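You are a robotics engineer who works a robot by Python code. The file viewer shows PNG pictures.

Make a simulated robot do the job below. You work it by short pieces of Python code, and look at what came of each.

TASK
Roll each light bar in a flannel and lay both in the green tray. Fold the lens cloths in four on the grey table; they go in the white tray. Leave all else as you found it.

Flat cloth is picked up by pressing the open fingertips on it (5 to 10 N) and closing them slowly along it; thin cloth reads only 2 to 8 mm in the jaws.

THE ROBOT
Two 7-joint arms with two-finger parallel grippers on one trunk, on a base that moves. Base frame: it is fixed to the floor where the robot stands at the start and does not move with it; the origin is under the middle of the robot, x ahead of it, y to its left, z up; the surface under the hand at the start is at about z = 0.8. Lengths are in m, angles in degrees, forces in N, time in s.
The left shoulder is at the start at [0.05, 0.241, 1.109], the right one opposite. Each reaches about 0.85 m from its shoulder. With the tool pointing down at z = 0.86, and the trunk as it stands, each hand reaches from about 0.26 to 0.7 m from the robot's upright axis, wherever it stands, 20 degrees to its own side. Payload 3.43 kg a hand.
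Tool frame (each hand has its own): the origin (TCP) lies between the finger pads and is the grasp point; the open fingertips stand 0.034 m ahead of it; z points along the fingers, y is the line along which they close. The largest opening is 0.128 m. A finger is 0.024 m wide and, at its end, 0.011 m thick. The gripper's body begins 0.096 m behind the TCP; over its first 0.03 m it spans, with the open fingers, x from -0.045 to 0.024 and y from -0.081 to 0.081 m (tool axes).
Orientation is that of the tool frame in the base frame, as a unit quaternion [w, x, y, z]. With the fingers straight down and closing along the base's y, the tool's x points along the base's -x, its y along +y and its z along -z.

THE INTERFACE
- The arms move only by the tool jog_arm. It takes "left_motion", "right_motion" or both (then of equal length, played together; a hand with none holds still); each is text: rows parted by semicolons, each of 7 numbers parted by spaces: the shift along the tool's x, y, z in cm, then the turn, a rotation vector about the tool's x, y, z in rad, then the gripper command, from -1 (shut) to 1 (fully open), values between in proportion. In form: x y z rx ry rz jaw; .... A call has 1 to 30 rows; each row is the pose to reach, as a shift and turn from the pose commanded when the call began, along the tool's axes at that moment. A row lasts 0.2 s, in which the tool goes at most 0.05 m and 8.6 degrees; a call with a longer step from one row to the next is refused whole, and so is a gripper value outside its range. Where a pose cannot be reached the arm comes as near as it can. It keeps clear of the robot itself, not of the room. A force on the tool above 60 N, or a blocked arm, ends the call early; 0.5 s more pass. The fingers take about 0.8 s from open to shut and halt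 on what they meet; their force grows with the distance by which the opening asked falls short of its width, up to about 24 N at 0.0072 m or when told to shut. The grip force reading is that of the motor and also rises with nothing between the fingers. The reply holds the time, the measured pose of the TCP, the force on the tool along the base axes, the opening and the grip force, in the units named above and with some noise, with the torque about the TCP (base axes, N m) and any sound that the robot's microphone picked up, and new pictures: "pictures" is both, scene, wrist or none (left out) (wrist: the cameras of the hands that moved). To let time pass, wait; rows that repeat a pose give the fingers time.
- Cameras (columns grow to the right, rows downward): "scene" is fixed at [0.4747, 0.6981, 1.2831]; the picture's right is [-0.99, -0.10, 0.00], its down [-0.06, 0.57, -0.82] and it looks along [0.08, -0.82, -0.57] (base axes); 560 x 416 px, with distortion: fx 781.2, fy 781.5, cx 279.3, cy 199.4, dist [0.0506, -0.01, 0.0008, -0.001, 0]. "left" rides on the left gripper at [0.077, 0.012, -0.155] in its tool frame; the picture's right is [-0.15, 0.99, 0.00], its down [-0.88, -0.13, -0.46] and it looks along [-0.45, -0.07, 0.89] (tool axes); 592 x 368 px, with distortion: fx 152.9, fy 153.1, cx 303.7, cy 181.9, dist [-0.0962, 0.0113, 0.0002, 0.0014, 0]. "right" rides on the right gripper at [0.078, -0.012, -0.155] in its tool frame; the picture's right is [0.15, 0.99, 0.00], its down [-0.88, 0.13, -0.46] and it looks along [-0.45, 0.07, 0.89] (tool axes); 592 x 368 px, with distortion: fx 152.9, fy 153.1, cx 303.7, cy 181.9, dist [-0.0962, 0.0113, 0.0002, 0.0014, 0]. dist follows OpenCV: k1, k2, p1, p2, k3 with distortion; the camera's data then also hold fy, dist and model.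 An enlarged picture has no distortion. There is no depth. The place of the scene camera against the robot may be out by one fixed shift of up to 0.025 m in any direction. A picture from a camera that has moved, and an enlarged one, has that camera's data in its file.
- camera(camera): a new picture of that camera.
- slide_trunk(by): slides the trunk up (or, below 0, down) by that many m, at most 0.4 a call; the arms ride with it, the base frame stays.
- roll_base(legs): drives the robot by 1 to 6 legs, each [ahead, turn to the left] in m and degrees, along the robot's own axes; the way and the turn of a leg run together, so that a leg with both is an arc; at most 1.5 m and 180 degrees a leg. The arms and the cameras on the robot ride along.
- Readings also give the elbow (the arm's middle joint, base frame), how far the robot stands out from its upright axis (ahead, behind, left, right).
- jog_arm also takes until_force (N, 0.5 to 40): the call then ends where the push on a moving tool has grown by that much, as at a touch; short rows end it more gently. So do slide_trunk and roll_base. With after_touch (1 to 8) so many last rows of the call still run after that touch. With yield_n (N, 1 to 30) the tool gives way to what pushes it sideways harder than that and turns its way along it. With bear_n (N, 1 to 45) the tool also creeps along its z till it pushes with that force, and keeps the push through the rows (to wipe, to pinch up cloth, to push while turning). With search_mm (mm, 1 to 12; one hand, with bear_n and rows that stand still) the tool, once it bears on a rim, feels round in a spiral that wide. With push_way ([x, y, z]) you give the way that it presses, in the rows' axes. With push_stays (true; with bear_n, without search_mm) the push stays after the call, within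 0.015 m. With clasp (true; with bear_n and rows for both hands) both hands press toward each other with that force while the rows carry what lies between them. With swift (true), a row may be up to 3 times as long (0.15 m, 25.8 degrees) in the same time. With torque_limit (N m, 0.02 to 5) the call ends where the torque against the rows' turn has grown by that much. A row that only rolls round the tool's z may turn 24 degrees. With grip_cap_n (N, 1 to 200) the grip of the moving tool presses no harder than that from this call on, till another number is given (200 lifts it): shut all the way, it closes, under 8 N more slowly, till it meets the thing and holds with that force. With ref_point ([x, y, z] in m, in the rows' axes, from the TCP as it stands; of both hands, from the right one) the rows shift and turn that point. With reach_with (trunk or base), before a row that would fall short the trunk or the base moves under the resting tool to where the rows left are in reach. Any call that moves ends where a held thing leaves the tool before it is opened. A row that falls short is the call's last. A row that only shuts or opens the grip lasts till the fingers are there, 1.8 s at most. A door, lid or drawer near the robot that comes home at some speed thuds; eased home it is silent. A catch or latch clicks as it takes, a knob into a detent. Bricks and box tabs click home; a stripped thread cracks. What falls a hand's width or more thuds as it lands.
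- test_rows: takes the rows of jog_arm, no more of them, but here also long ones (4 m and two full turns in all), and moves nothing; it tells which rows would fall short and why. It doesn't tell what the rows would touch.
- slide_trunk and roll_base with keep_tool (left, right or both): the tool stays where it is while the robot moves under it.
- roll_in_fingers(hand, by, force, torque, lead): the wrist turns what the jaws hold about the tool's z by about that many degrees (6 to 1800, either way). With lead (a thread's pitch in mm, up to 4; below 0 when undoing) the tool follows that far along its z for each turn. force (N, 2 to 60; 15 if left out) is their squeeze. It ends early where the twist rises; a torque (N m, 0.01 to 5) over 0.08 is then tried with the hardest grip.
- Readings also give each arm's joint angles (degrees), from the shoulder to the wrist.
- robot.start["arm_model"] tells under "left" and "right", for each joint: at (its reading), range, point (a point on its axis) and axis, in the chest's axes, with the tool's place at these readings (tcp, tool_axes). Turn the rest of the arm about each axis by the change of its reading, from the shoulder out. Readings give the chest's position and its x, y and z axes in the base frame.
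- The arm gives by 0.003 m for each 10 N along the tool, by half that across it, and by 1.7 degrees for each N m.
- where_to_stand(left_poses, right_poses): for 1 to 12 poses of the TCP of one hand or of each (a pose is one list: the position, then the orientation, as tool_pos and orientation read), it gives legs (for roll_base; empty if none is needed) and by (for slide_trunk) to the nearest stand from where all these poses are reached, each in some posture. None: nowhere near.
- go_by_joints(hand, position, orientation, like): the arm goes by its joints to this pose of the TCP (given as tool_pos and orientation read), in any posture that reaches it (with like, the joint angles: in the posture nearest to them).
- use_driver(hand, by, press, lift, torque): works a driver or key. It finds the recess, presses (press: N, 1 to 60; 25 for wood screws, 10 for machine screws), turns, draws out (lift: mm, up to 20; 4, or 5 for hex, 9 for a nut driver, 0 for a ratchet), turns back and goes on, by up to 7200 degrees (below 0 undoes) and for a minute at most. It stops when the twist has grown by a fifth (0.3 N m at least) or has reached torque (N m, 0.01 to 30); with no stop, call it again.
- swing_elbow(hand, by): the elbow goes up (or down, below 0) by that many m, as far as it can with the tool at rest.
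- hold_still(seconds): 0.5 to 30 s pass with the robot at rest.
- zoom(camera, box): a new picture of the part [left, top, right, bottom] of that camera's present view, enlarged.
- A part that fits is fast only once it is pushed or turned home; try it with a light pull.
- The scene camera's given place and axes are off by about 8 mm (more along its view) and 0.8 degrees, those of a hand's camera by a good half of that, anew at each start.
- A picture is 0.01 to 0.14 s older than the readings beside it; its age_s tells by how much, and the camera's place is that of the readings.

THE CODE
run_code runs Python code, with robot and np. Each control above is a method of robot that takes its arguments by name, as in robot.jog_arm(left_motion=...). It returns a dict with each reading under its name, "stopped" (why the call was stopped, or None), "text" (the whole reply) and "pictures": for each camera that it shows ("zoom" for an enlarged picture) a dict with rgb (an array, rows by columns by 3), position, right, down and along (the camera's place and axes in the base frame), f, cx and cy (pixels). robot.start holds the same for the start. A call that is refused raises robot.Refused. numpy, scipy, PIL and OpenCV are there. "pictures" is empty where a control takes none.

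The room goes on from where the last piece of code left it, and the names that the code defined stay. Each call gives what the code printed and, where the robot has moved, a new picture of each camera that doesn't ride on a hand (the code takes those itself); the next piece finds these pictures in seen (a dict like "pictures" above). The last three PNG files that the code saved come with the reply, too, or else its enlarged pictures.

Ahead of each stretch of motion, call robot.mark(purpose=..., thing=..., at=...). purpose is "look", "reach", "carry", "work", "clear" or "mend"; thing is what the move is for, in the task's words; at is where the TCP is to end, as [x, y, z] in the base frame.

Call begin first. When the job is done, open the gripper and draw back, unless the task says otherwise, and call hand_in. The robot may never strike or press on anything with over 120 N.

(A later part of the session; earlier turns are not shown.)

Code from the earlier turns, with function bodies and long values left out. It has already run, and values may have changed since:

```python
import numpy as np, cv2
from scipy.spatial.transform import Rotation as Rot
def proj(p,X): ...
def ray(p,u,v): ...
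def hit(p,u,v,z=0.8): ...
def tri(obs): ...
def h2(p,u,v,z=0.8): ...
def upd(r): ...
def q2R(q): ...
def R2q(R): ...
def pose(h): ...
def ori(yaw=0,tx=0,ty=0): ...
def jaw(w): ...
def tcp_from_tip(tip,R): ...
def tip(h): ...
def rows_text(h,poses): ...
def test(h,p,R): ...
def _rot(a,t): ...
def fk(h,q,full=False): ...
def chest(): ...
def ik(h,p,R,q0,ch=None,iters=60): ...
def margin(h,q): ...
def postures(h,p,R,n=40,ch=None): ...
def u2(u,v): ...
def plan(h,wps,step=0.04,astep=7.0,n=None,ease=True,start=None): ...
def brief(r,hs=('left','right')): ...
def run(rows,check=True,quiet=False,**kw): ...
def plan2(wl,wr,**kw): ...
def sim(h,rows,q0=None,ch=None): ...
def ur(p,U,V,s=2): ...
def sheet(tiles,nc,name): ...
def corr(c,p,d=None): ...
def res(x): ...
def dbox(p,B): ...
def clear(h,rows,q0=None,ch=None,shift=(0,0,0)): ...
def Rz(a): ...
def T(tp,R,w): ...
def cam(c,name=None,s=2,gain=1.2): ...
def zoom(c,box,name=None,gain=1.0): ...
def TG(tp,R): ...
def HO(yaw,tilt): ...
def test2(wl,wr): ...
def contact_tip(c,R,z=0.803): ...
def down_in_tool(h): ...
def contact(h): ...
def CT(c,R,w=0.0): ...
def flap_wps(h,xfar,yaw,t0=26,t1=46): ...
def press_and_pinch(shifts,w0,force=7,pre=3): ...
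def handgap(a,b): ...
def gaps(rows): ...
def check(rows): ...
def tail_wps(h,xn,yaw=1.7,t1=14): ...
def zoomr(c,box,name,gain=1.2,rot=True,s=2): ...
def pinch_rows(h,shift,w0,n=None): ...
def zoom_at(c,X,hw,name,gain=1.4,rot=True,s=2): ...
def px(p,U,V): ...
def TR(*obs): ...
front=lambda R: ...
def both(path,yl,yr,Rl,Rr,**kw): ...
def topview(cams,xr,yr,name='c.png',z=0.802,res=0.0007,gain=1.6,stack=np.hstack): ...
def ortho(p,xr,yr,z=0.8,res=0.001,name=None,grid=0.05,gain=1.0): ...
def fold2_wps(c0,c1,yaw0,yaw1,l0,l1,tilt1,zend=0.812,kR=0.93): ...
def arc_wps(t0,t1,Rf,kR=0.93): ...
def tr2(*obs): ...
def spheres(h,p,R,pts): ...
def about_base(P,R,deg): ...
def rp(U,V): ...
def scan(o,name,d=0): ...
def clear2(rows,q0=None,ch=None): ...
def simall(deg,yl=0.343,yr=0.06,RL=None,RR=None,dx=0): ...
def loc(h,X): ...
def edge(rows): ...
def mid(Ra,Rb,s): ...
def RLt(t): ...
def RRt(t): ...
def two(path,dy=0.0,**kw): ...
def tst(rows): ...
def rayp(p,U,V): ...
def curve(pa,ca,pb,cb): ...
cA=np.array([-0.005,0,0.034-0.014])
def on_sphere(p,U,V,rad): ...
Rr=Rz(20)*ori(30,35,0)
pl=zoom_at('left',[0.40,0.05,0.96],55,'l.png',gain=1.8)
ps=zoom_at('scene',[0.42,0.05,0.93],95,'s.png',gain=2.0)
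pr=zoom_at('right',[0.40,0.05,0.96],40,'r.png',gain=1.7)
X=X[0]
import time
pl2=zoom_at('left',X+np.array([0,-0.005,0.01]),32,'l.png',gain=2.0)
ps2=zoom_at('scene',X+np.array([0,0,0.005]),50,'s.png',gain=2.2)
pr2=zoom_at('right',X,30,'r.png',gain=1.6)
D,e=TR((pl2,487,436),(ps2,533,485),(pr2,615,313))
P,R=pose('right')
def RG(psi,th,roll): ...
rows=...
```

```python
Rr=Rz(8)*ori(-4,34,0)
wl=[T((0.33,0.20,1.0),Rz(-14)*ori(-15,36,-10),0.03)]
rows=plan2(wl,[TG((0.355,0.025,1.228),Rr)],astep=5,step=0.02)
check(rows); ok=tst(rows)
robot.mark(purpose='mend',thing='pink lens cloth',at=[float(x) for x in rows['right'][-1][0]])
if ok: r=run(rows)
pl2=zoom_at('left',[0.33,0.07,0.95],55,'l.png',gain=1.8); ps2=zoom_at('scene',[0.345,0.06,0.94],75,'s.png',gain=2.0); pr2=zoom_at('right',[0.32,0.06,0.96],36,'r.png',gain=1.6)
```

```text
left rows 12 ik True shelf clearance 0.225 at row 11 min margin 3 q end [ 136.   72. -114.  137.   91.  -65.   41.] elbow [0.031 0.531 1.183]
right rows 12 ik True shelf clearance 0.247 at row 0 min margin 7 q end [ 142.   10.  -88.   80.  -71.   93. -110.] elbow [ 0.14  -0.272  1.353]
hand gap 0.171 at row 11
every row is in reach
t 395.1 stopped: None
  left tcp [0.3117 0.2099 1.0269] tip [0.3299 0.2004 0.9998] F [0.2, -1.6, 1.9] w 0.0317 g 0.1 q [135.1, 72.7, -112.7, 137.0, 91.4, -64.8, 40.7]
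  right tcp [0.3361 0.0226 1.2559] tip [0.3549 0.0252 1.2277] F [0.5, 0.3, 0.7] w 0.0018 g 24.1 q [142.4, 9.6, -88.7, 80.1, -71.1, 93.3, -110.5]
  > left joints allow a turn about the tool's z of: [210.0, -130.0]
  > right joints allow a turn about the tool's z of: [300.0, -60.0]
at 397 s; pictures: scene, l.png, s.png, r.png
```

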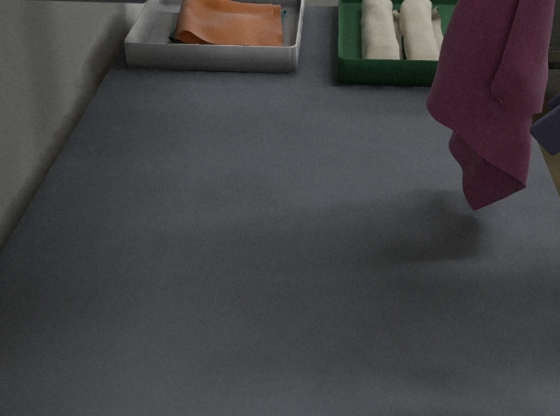

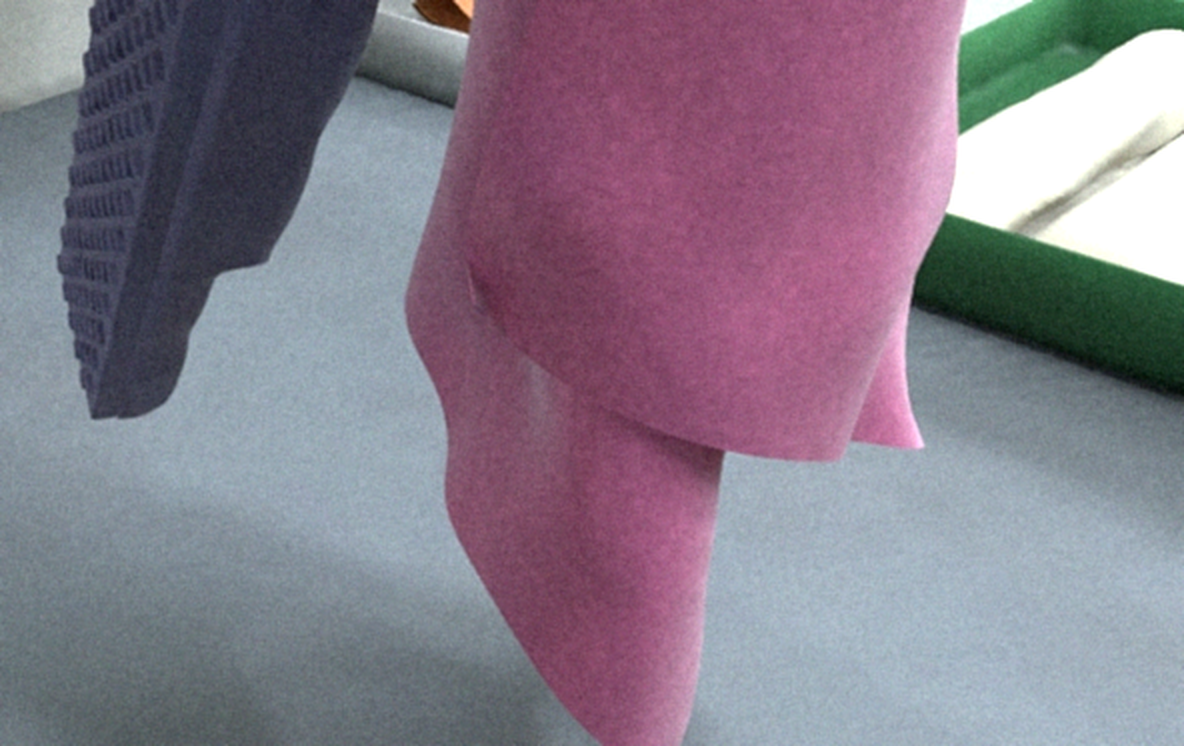

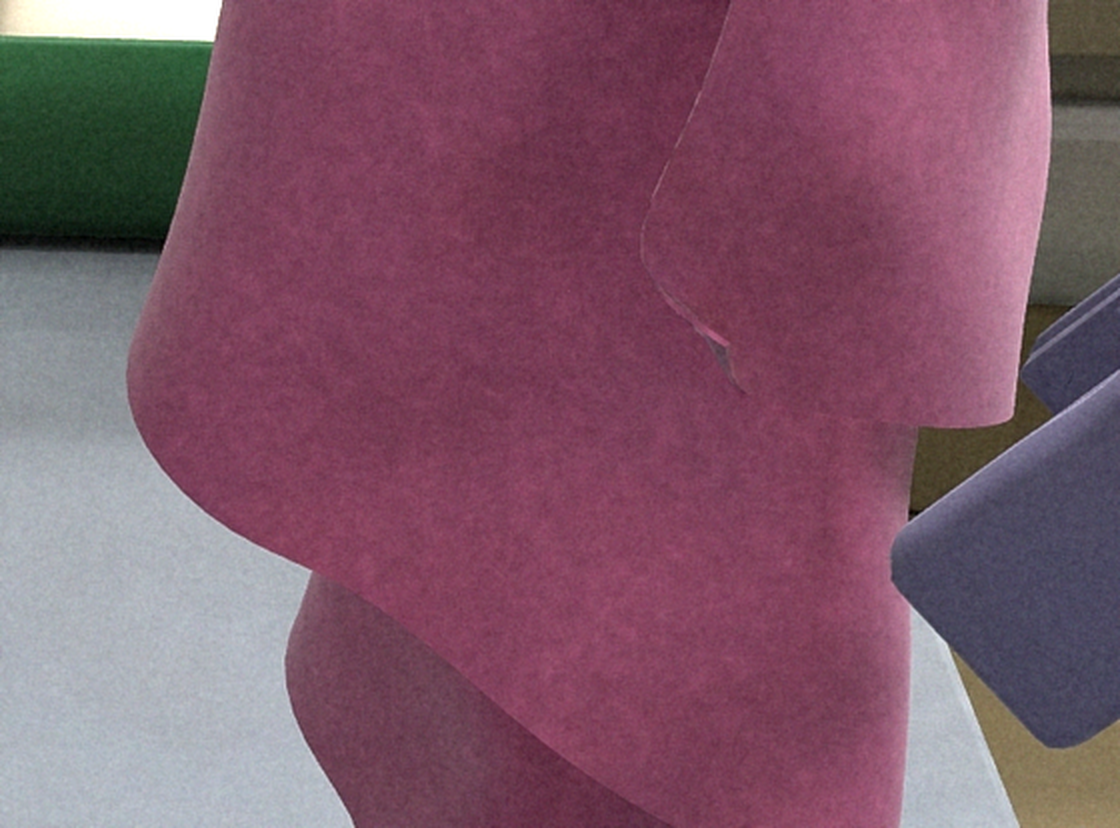

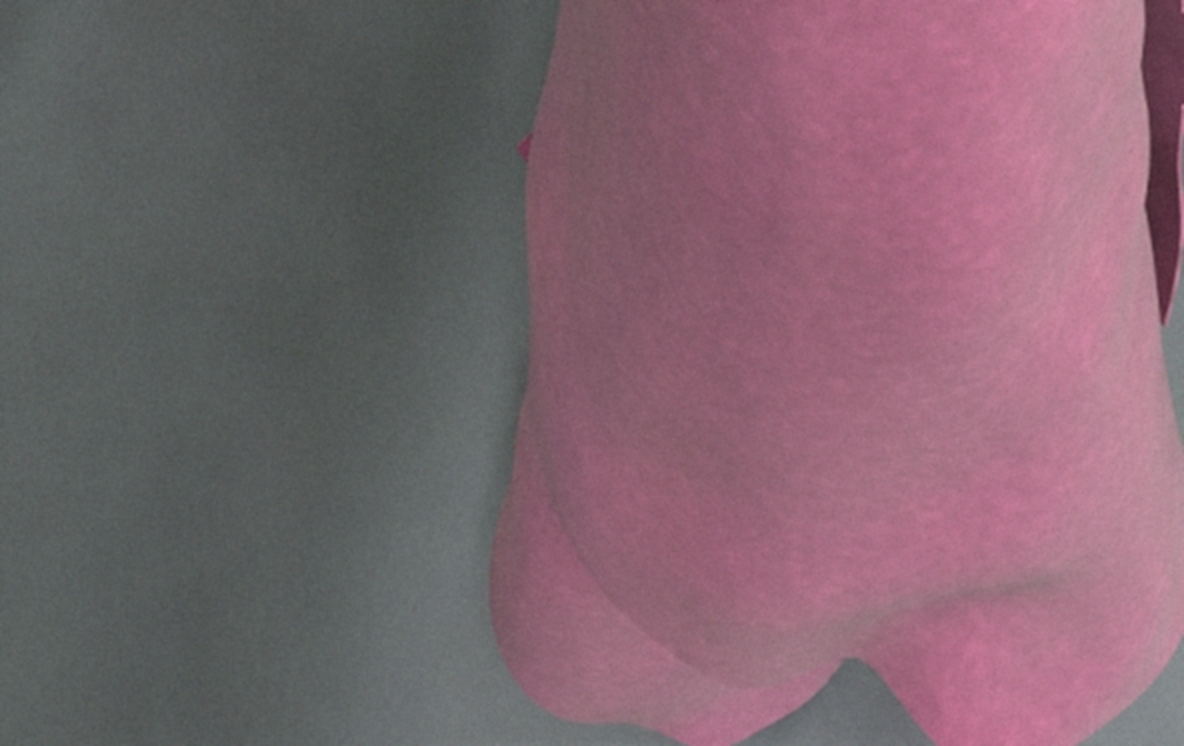

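```python
D,e=TR((pl2,473,305),(ps2,728,347),(pr2,516,147)); print(D,e)
P,R=pose('right'); apex=P+R.apply(cA); print(apex,np.linalg.norm(apex-D))
print('held'); E1=curve(ps2,[(690,320),(655,280),(641,240),(660,180),(700,90)],pl2,[(473,305),(469,265),(466,230),(478,160),(500,80),(520,0)])
print('hem'); E2=curve(ps2,[(745,392),(800,408),(880,422),(960,428),(1005,420)],pl2,[(473,305),(520,350),(600,402),(720,448),(790,460),(842,458)])
print('main hem'); E=curve(ps2,[(200,505),(310,568),(420,640),(540,735),(650,815)],pl2,[(407,310),(425,362),(447,415),(447,500),(500,610),(560,700),(600,745)])
for X in E: s=(apex[2]-0.958)/(apex[2]-X[2]); print((apex+s*(X-apex)).round(3))
```

```text
[0.3387 0.0826 0.9612] 4.9
[0.3513 0.0244 1.2421] 0.2871288674018033
held
   [0.3419 0.0804 0.9632] 0.1
   [0.3459 0.0769 0.9663] 0.1
   [0.3479 0.0756 0.9707] 0.2
   [0.347  0.0759 0.9783] 0.2
   [0.3446 0.0773 0.99  ] 0.4
hem
   [0.3337 0.0773 0.9529] 0.0
   [0.3269 0.0761 0.9505] 0.1
   [0.3176 0.0761 0.9492] 0.1
   [0.298  0.0355 0.928 ] 0.0
   [0.3039 0.0767 0.9505] 0.0
main hem
   [0.389  0.0387 0.9138] 0.2
   [0.3757 0.0473 0.9105] 0.3
   [0.3627 0.0575 0.9067] 0.1
   [0.3489 0.0709 0.9019] 0.5
   [0.3353 0.0758 0.8946] 0.1
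[0.384 0.037 0.958]
[0.372 0.044 0.958]
[0.361 0.052 0.958]
[0.349 0.063 0.958]
[0.338 0.066 0.958]
at 397 s; pictures: none, as the robot has not moved
```

```python
G=np.array([0.333,0.0765,0.962])
for psi,th in [(-30,72),(-36,72),(-36,80),(-44,80)]:
    Rg=RG(psi,th,0); f=Rg.apply([0,0,1]); c=Rg.apply([0,1,0]); tp=G+0.005*c
    Rm=mid(pose('left')[1],Rg,0.65)
    rows={'left':plan('left',[T(tp-0.075*f+np.array([-0.025,0.03,0]),Rm,0.03),T(tp-0.035*f,Rg,0.03),T(tp,Rg,0.03)],astep=7.8)}
    print(psi,th,c.round(2),end=' '); check(rows); tst(rows)
```

```text
-30 72 [ 0.87 -0.5  -0.  ] left rows 17 ik True shelf clearance 0.052 at row 14 min margin 0 q end [ 88.  40. -98.  70. 164. -87. -99.] elbow [0.199 0.426 1.095]
hand gap 0.175 at row 0
every row is in reach
-36 72 [ 0.81 -0.59 -0.  ] left rows 18 ik True shelf clearance 0.031 at row 15 min margin 0 q end [  88.   34.  -98.   62.  164.  -95. -102.] elbow [0.216 0.4   1.094]
hand gap 0.174 at row 0
every row is in reach
-36 80 [ 0.81 -0.59 -0.  ] left rows 18 ik True shelf clearance 0.066 at row 15 min margin 0 q end [  80.   33.  -90.   57.  164. -100. -101.] elbow [0.216 0.393 1.06 ]
hand gap 0.175 at row 0
every row is in reach
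-44 80 [ 0.72 -0.69 -0.  ] left rows 19 ik False shelf clearance 0.042 at row 16 min margin 0 q end [  81.   23.  -93.   44.  164. -111. -105.] elbow [0.238 0.348 1.063]
hand gap 0.175 at row 0
left hand would fall short: row 17, 18 (row 17: joint 5, 6 at its end (1 is at the shoulder); short by 0.01 m and 5.0 degrees; another posture of the arm reaches the last pose; with reach_with the robot looks for a place from which the rows are in reach)
at 398 s; pictures: scene
```

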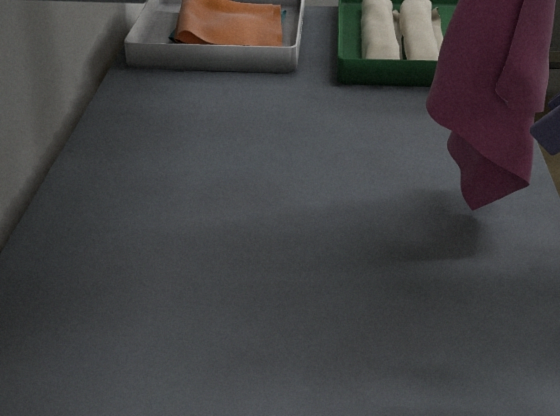

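```python
Rg=RG(-36,79,0); f=Rg.apply([0,0,1]); c=Rg.apply([0,1,0]); tp=G+0.005*c
Rm=mid(pose('left')[1],Rg,0.65)
rows={'left':plan('left',[T(tp-0.075*f+np.array([-0.025,0.03,0]),Rm,0.03),T(tp-0.04*f,Rg,0.03)],astep=7.8)}
robot.mark(purpose='reach',thing='second corner of the pink lens cloth',at=[float(x) for x in tcp_from_tip(tp,Rg)])
r=run(rows)
pl2=zoom_at('left',G,40,'l.png',gain=2.0); ps2=zoom_at('scene',G,50,'s.png',gain=2.0); pr2=zoom_at('right',G,30,'r.png',gain=1.6)
```

```text
t 401.4 stopped: None
  left tcp [0.3798 0.1319 0.9762] tip [0.36   0.105  0.9697] F [2.0, 0.7, 1.9] w 0.0317 g 0.1 q [75.9, 28.9, -75.6, 44.8, 153.0, -110.5, -97.9]
  > left joints allow a turn about the tool's z of: [80.0, -270.0]
at 401 s; pictures: scene, l.png, s.png, r.png
```

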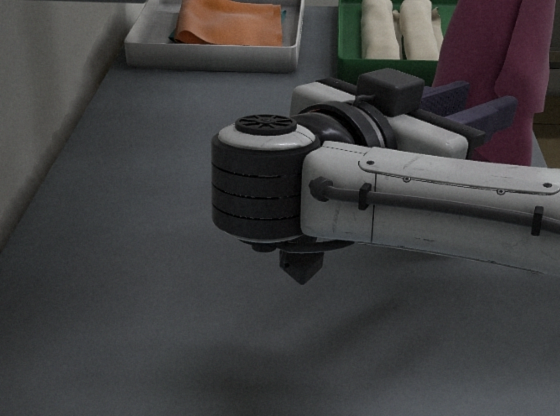

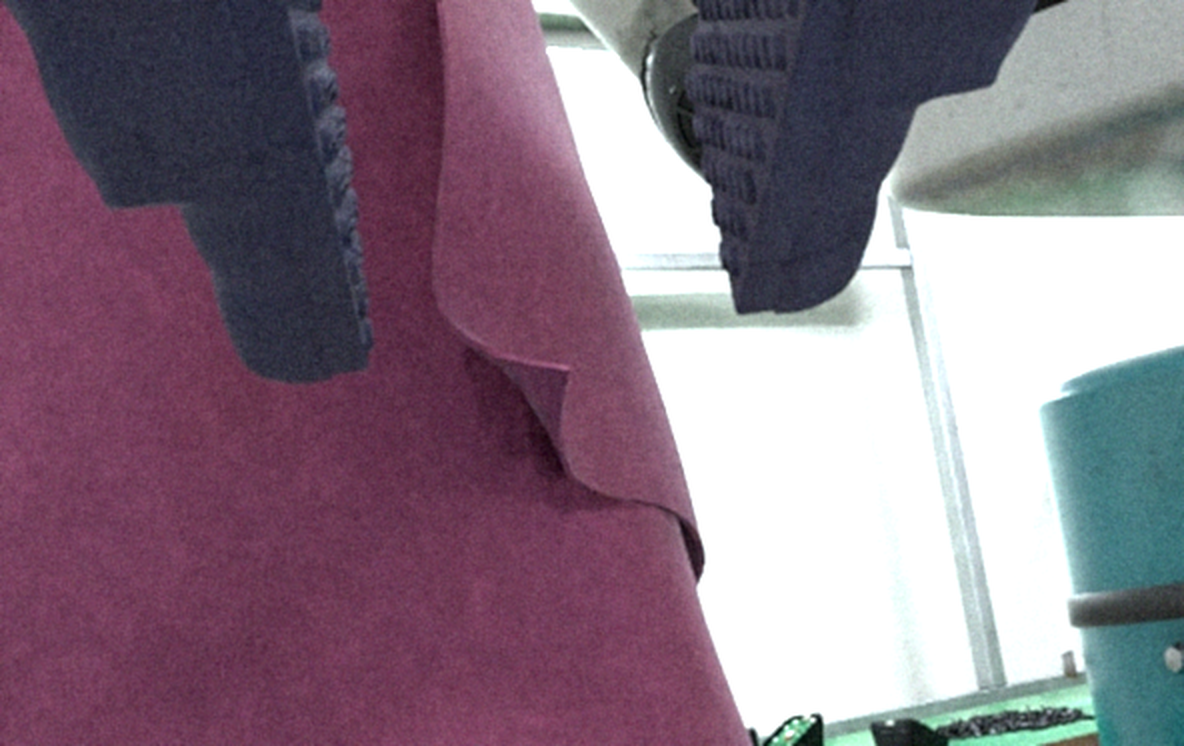

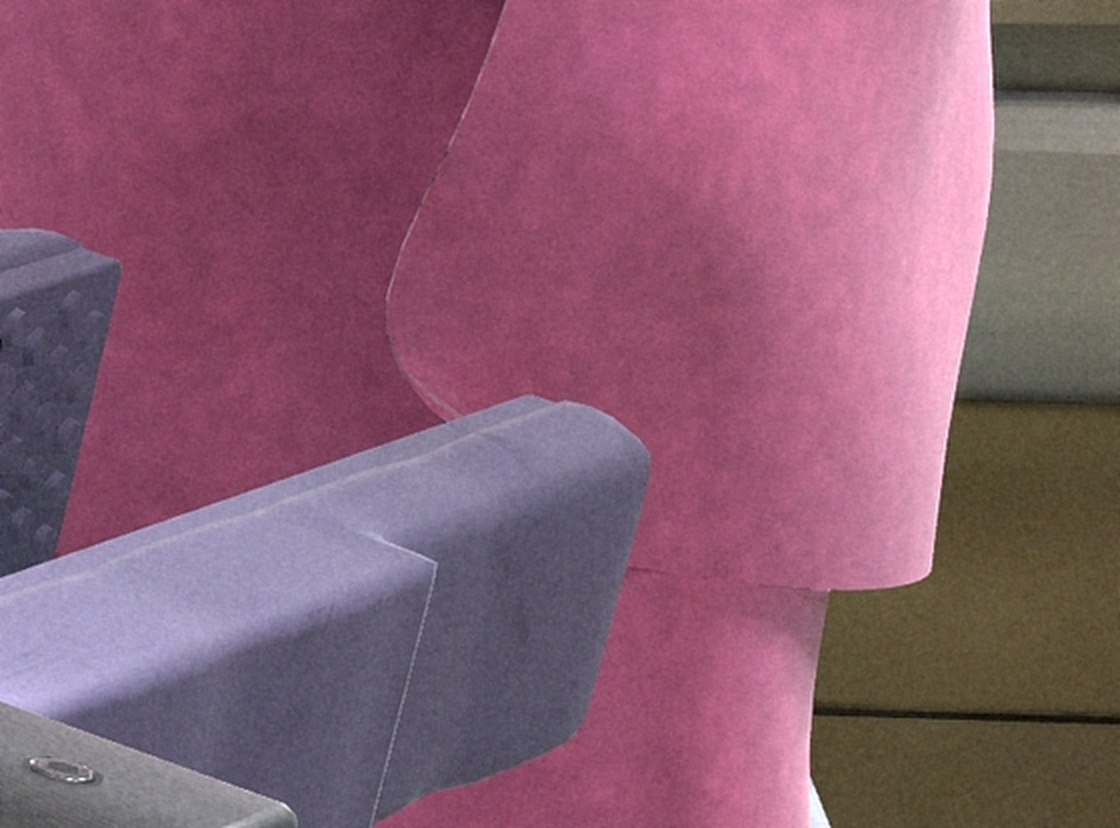

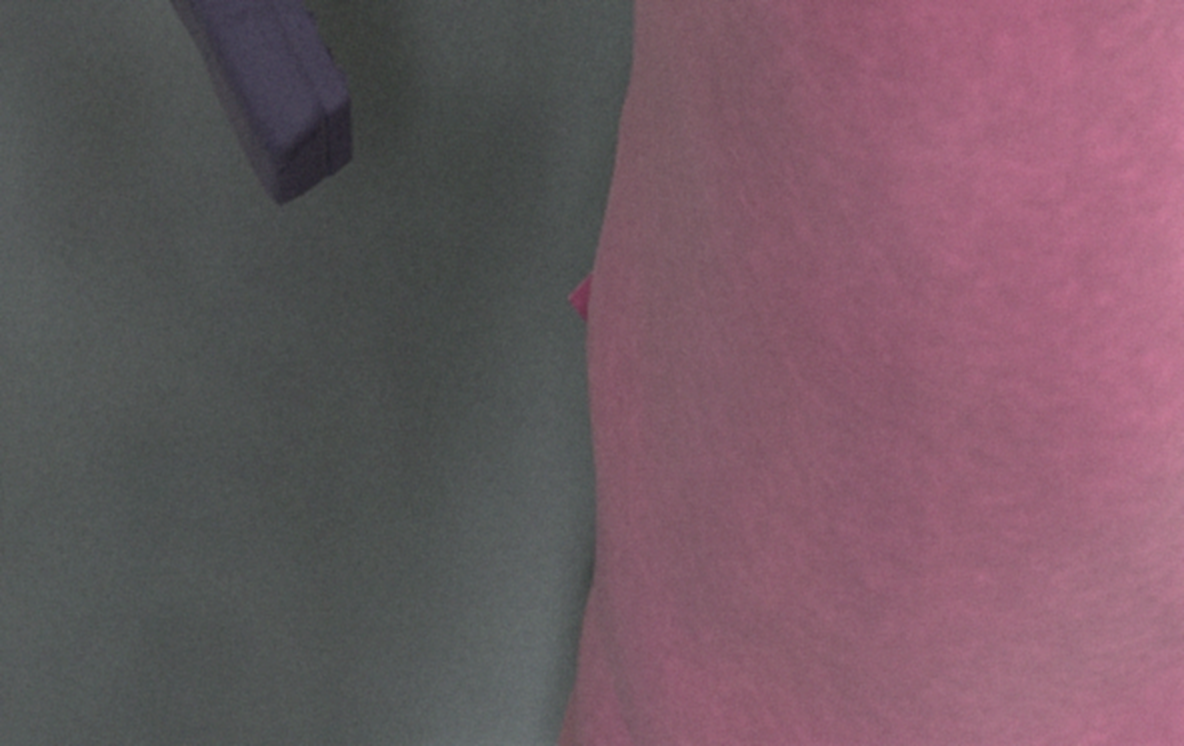

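```python
D,e=TR((pl2,570,368),(pr2,569,298)); print(D,e)
E1=curve(ps2,[(440,410),(400,360),(387,305),(410,235),(450,150)],pl2,[(570,368),(495,355),(450,325),(433,280),(438,200),(443,100),(440,0)])
for X in [D,*E1]: print((Rg.inv().apply(X-tp)*1000).round(1))
pl3=zoom_at('left',G+np.array([0.01,-0.02,-0.04]),85,'l.png',gain=1.8); ps3=zoom_at('scene',G+np.array([0.03,-0.02,-0.02]),75,'s.png',gain=2.0)
```

```text
[0.3386 0.0819 0.9591] 6.0
   [0.3438 0.0754 0.9617] 0.2
   [0.347  0.0732 0.9647] 0.0
   [0.3484 0.072  0.9686] 0.1
   [0.3473 0.0704 0.9738] 0.0
   [0.3454 0.07   0.9808] 0.1
[ 4.3 -3.6 -7. ]
[ 1.3  4.4 -5.3]
[-1.6  8.3 -6. ]
[-5.4 10.1 -6.6]
[-10.9  10.2  -5.7]
[-18.1   8.9  -5.6]
at 401 s; pictures: l.png, s.png
```

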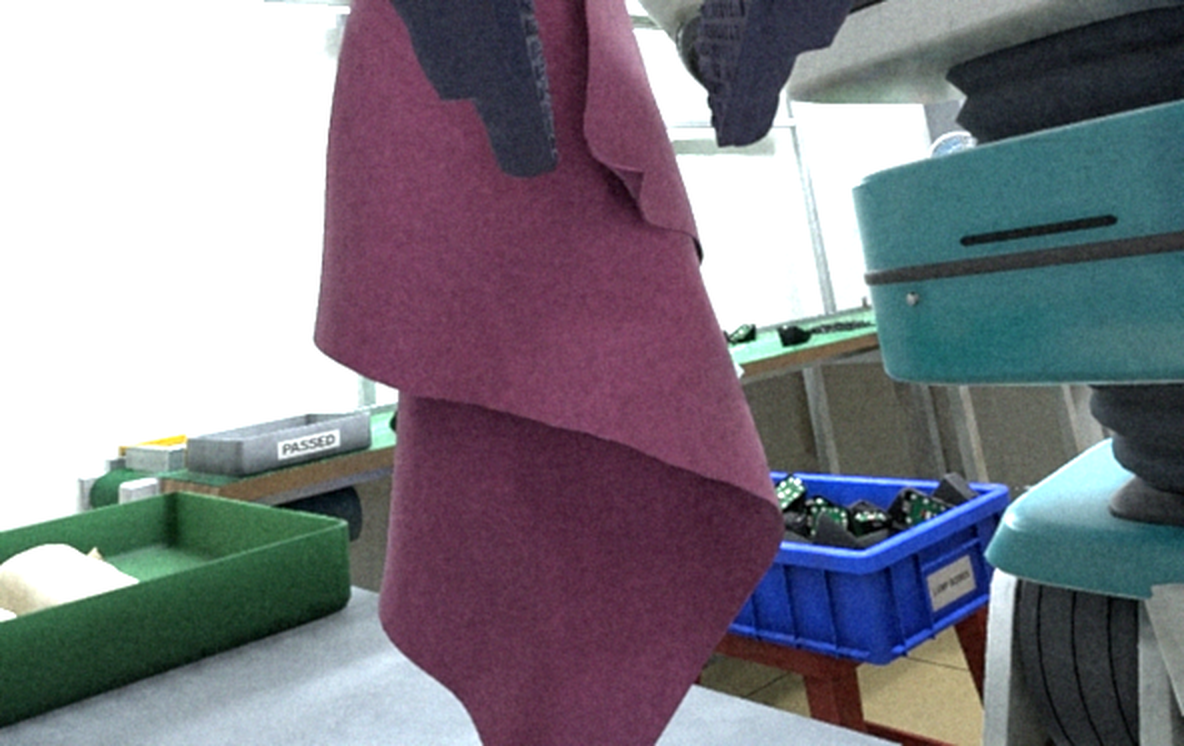

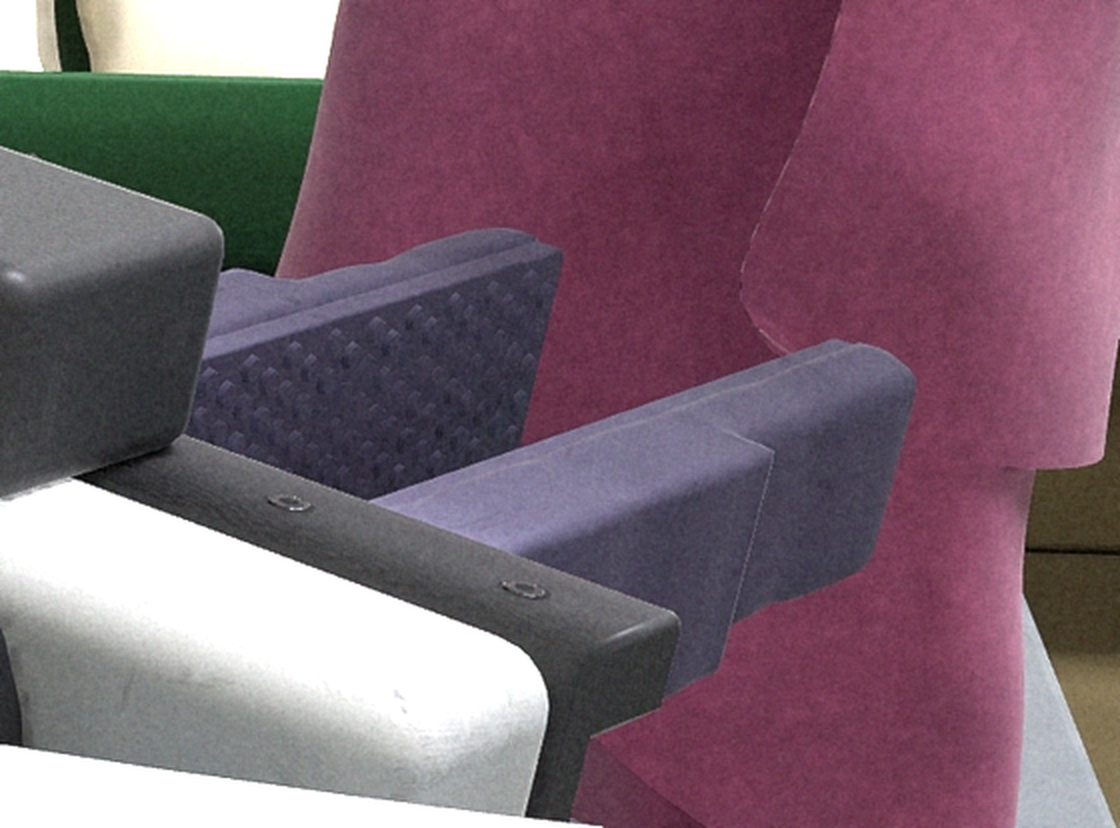

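```python
E=curve(ps3,[(600,735),(660,785),(705,823)],pl3,[(315,345),(400,392),(500,410),(620,442),(720,480),(775,505)])
for X in E:
    s=(apex[2]-0.96)/(apex[2]-X[2]); Y=apex+s*(X-apex); print(Y.round(3),(Rg.inv().apply(Y-tp)*1000).round(1))
```

```text
[0.3547 0.0651 0.9037] 0.4
   [0.3475 0.0702 0.9   ] 0.2
   [0.3419 0.0732 0.8967] 0.3
[0.354 0.058 0.96 ] [ 1.5 22.8  2.6]
[0.348 0.062 0.96 ] [ 1.5 15.7  3. ]
[0.344 0.064 0.96 ] [ 1.3 10.8  4. ]
at 401 s; pictures: none, as the robot has not moved
```

```python
tp2=tp+0.008*f
r=run({'left':plan('left',[T(tp2,Rg,0.03)],step=0.012)})
pl2=zoom_at('left',G,36,'l.png',gain=2.0); ps2=zoom_at('scene',G,50,'s.png',gain=2.0); pr2=zoom_at('right',G,30,'r.png',gain=1.6)
```

```text
t 403.1 stopped: None
  left tcp [0.3522 0.0947 0.9677] tip [0.3328 0.0676 0.9612] F [1.2, 0.8, 0.7] w 0.0317 g 0.1 q [70.5, 32.3, -70.7, 60.2, 150.2, -100.4, -92.8]
  > left joints allow a turn about the tool's z of: [90.0, -270.0]
at 404 s; pictures: scene, l.png, s.png, r.png
```

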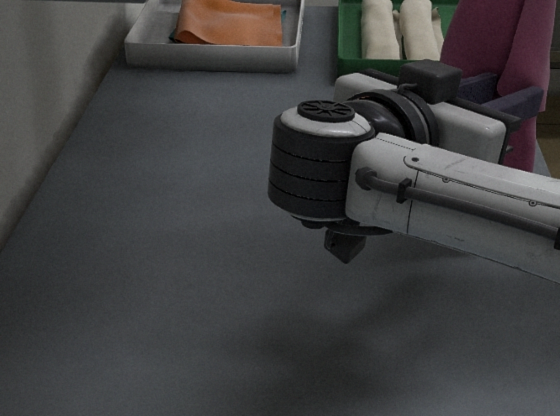

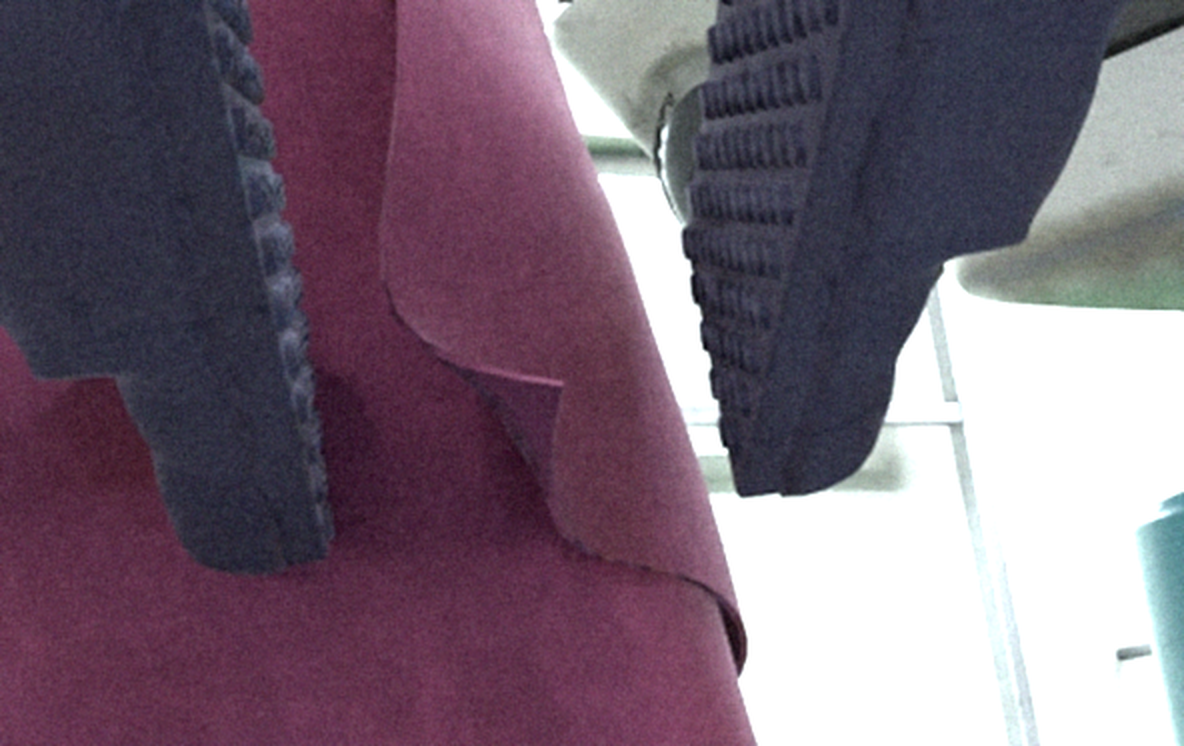

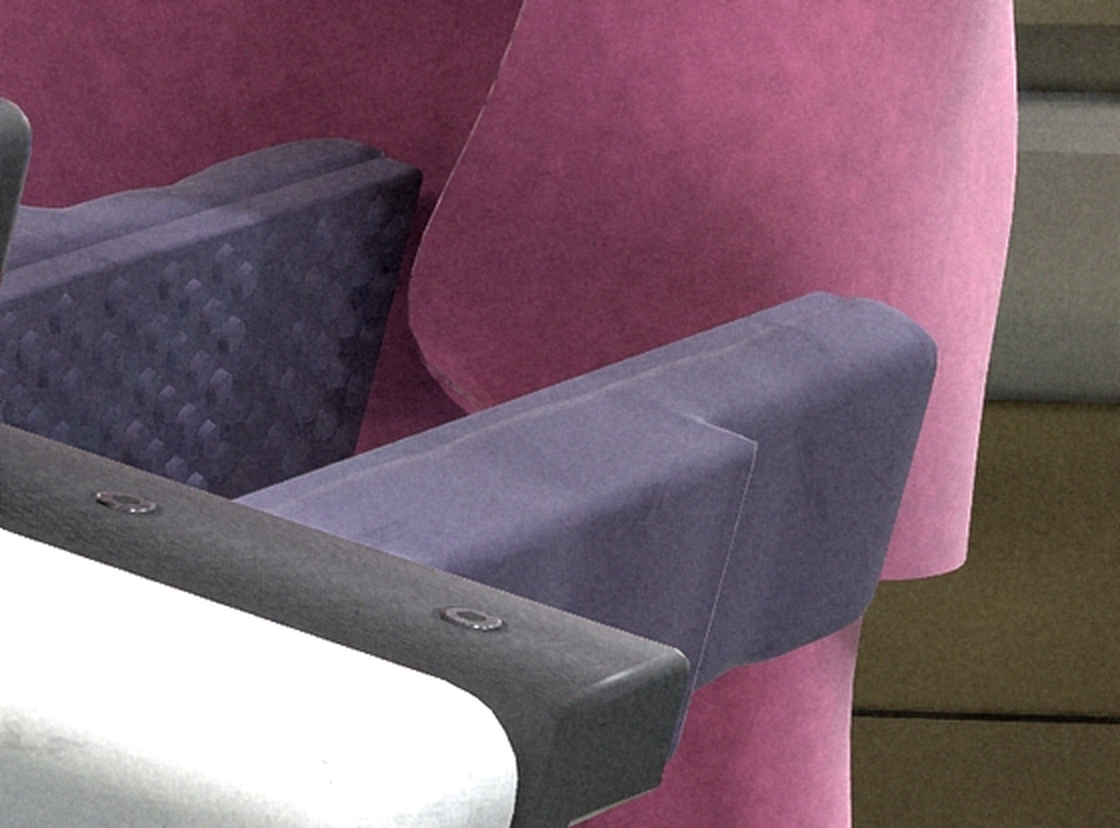

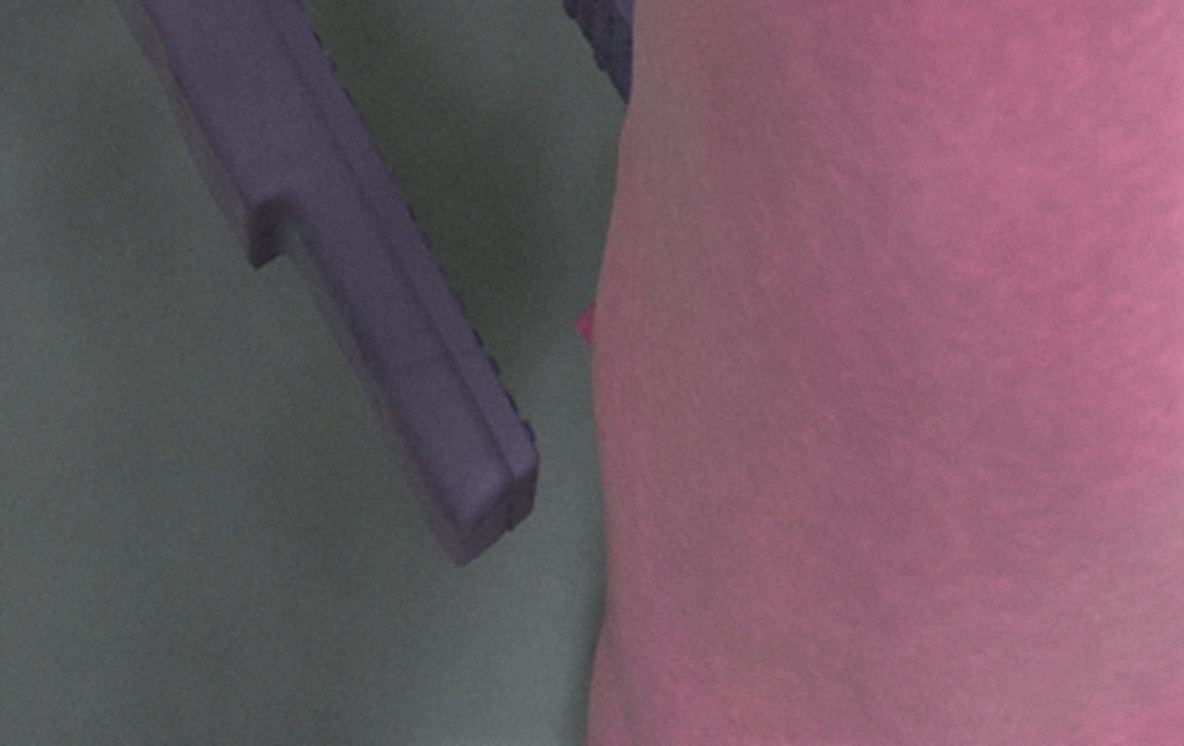

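```python
rows=[T(tp2-0.001*c+0.001*f,Rg,0.024),T(tp2-0.003*c+0.002*f,Rg,0.015)]+[TG(tp2-0.004*c+0.002*f,Rg)]*4
r=run({'left':rows})
pl2=zoom_at('left',G,36,'l.png',gain=2.0); ps2=zoom_at('scene',G,50,'s.png',gain=2.0); pr2=zoom_at('right',G,30,'r.png',gain=1.6)
```

```text
t 406.3 stopped: None
  left tcp [0.3475 0.0943 0.9662] tip [0.3279 0.0673 0.9597] F [3.4, 0.5, 1.7] w 0.0017 g 24.3 q [69.9, 32.8, -70.3, 61.5, 150.0, -100.1, -93.4]
  > left joints allow a turn about the tool's z of: [90.0, -270.0]
at 406 s; pictures: scene, l.png, s.png, r.png
```

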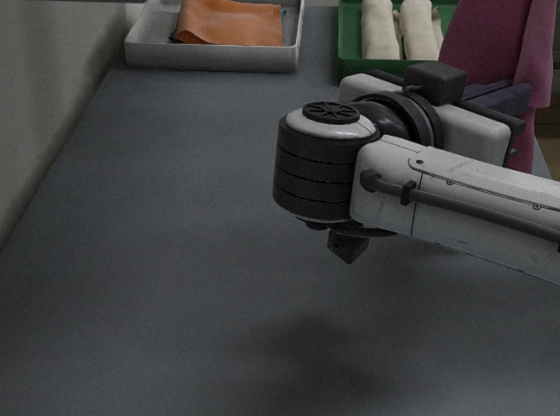

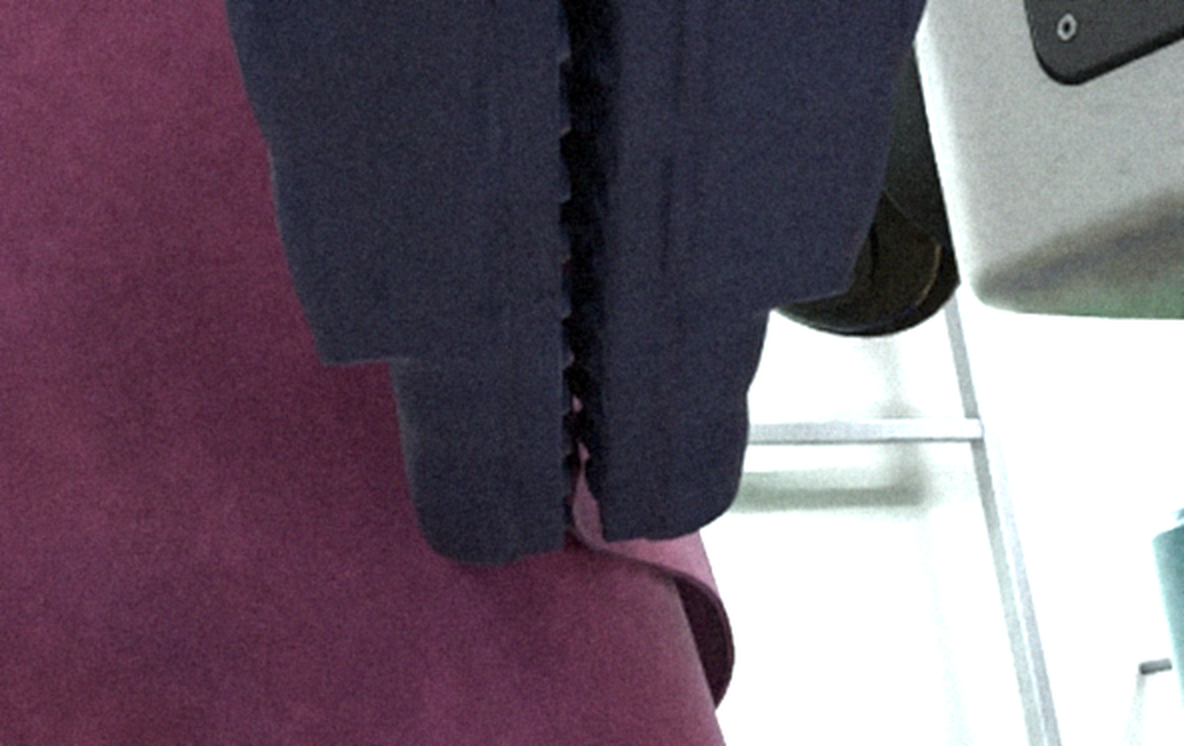

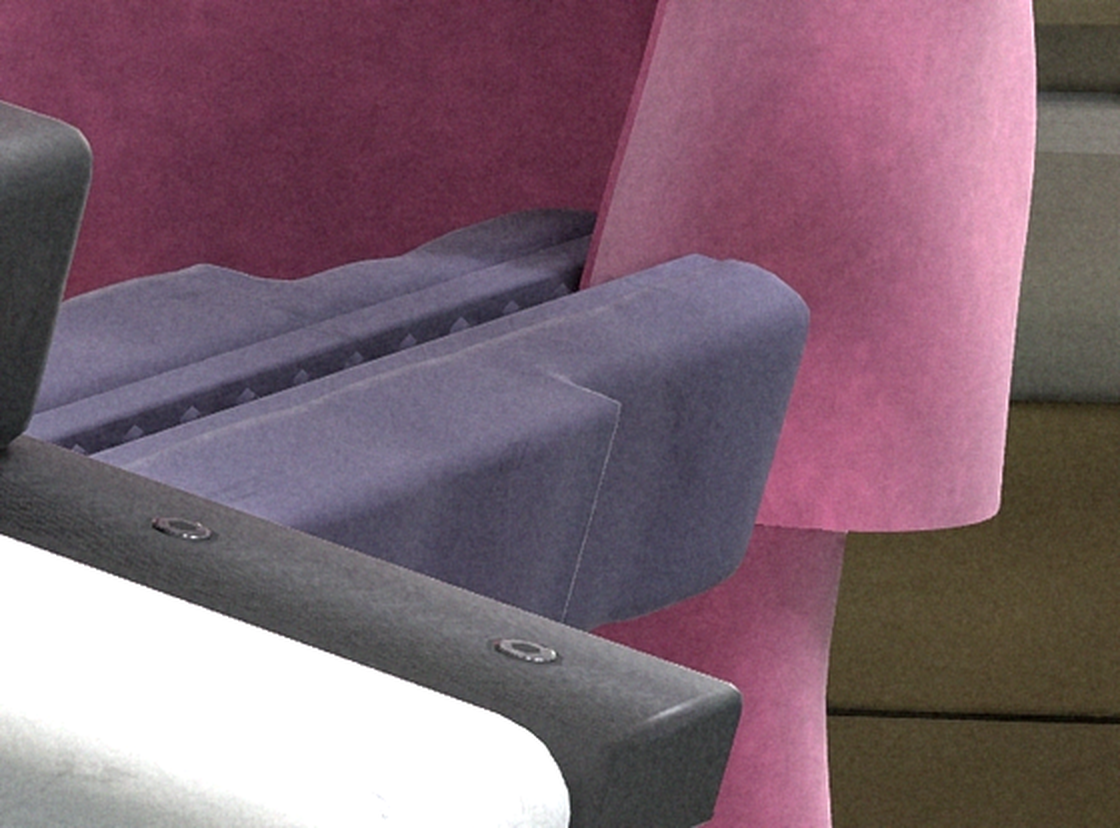

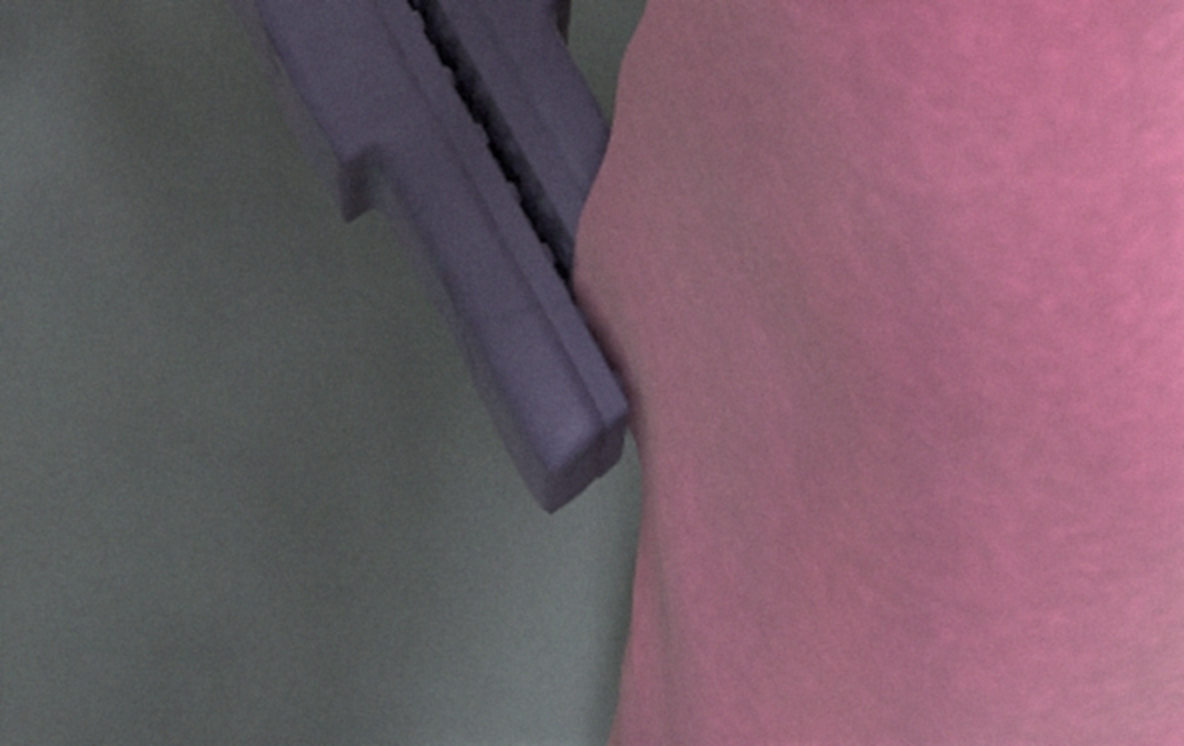

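```python
eL=np.array([-0.012,0,0.021]); cL=np.array([0.006,0,0.016]); eR=np.array([0.012,0,0.019]); cR=cA.copy()
d0=edge({'left':[pose('left')],'right':[pose('right')]})[0]; print('now',d0)
def RRt(t): return Rz(4)*ori(-52,t,0)
def RLt(t): return Rz(-4)*ori(-60,t,0)
def at_corner(X,R,cc): return (np.asarray(X,float)-R.apply(cc),R,-1.0)
def pair(xl,xr,yl,zl,zr,t,dist):
    """left and right poses from the places of the two corners; the right one's y follows from the edge length"""
    a=at_corner((xl,yl,zl),RLt(t),cL); La=a[0]+a[1].apply(eL)
    b=at_corner((xr,0,zr),RRt(t),cR); Rb=b[0]+b[1].apply(eR)
    dy=La[1]-np.sqrt(dist**2-(La[0]-Rb[0])**2-(La[2]-Rb[2])**2)-Rb[1]
    return a,(b[0]+np.array([0,dy,0]),b[1],-1.0)
DE=d0-0.002; YC=0.343
a,b=pair(0.292,0.292,YC,1.162,1.162,34,DE)
print(a[0],b[0],b[0]+b[1].apply(cR))
Rl0,Rr0=pose('left')[1],pose('right')[1]
def tipof(w): return w[0]+w[1].apply([0,0,0.034])
wl=[TG((0.335,0.125,0.985),mid(Rl0,a[1],0.12)),TG((0.325,0.225,1.05),mid(Rl0,a[1],0.5)),TG((0.308,0.305,1.125),mid(Rl0,a[1],0.85)),a]
wr=[TG((0.35,0.03,1.222),mid(Rr0,b[1],0.12)),TG((0.33,0.04,1.20),mid(Rr0,b[1],0.5)),TG((0.31,0.053,1.165),mid(Rr0,b[1],0.85)),b]
rows=plan2(wl,wr,step=0.028)
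print(edge(rows).round(3)); check(rows); clear2(rows['left']); tst(rows)
```

```text
now 0.26475051834275914
[0.2852 0.3383 1.1769] [0.278  0.055  1.1769] [0.292 0.052 1.162]
[0.262 0.258 0.252 0.246 0.241 0.237 0.233 0.231 0.229 0.227 0.226 0.226 0.227 0.231 0.237 0.245 0.253 0.259 0.263]
left rows 19 ik True shelf clearance 0.069 at row 1 min margin 6 q end [ 116.   73.  -60.  118.  100. -109.  -17.] elbow [0.04  0.533 1.165]
right rows 19 ik True shelf clearance 0.302 at row 15 min margin 22 q end [148.   6. -95.  97. -67.  84. -42.] elbow [ 0.118 -0.254  1.371]
hand gap 0.150 at row 18
left shelf-2 clearance 0.093 at row 11
every row is in reach
at 406 s; pictures: scene
```

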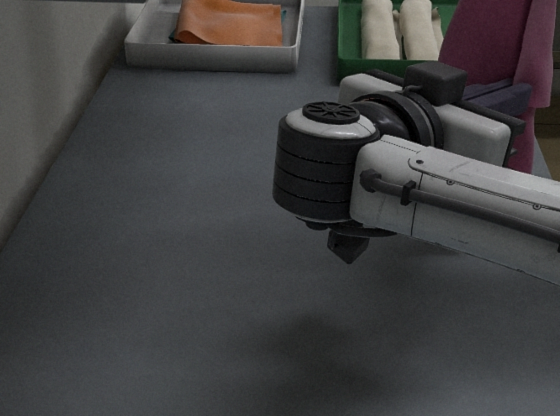

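```python
robot.mark(purpose='work',thing='pink lens cloth',at=[float(x) for x in a[0]])
r=run(rows)
pr=cam('right','r.png'); za=zoom_at('left',[0.30,0.27,0.87],85,'l.png',gain=1.5); zb=zoom_at('right',[0.30,0.10,0.85],60,'z.png',gain=1.5)
```

```text
t 411.0 stopped: None
  left tcp [0.2858 0.3379 1.1783] tip [0.3047 0.3367 1.15  ] F [-0.4, -2.4, 0.1] w 0.0017 g 23.8 q [116.8, 72.6, -60.8, 117.3, 100.4, -109.4, -17.4]
  right tcp [0.2785 0.0554 1.1764] tip [0.2977 0.0567 1.1483] F [1.0, 0.7, 1.1] w 0.0018 g 23.9 q [138.5, 6.0, -85.1, 96.8, -75.2, 92.5, -39.1]
  > left joints allow a turn about the tool's z of: [150.0, -190.0]
  > right joints allow a turn about the tool's z of: [10.0, -130.0]
at 412 s; pictures: scene, r.png, l.png, z.png
```

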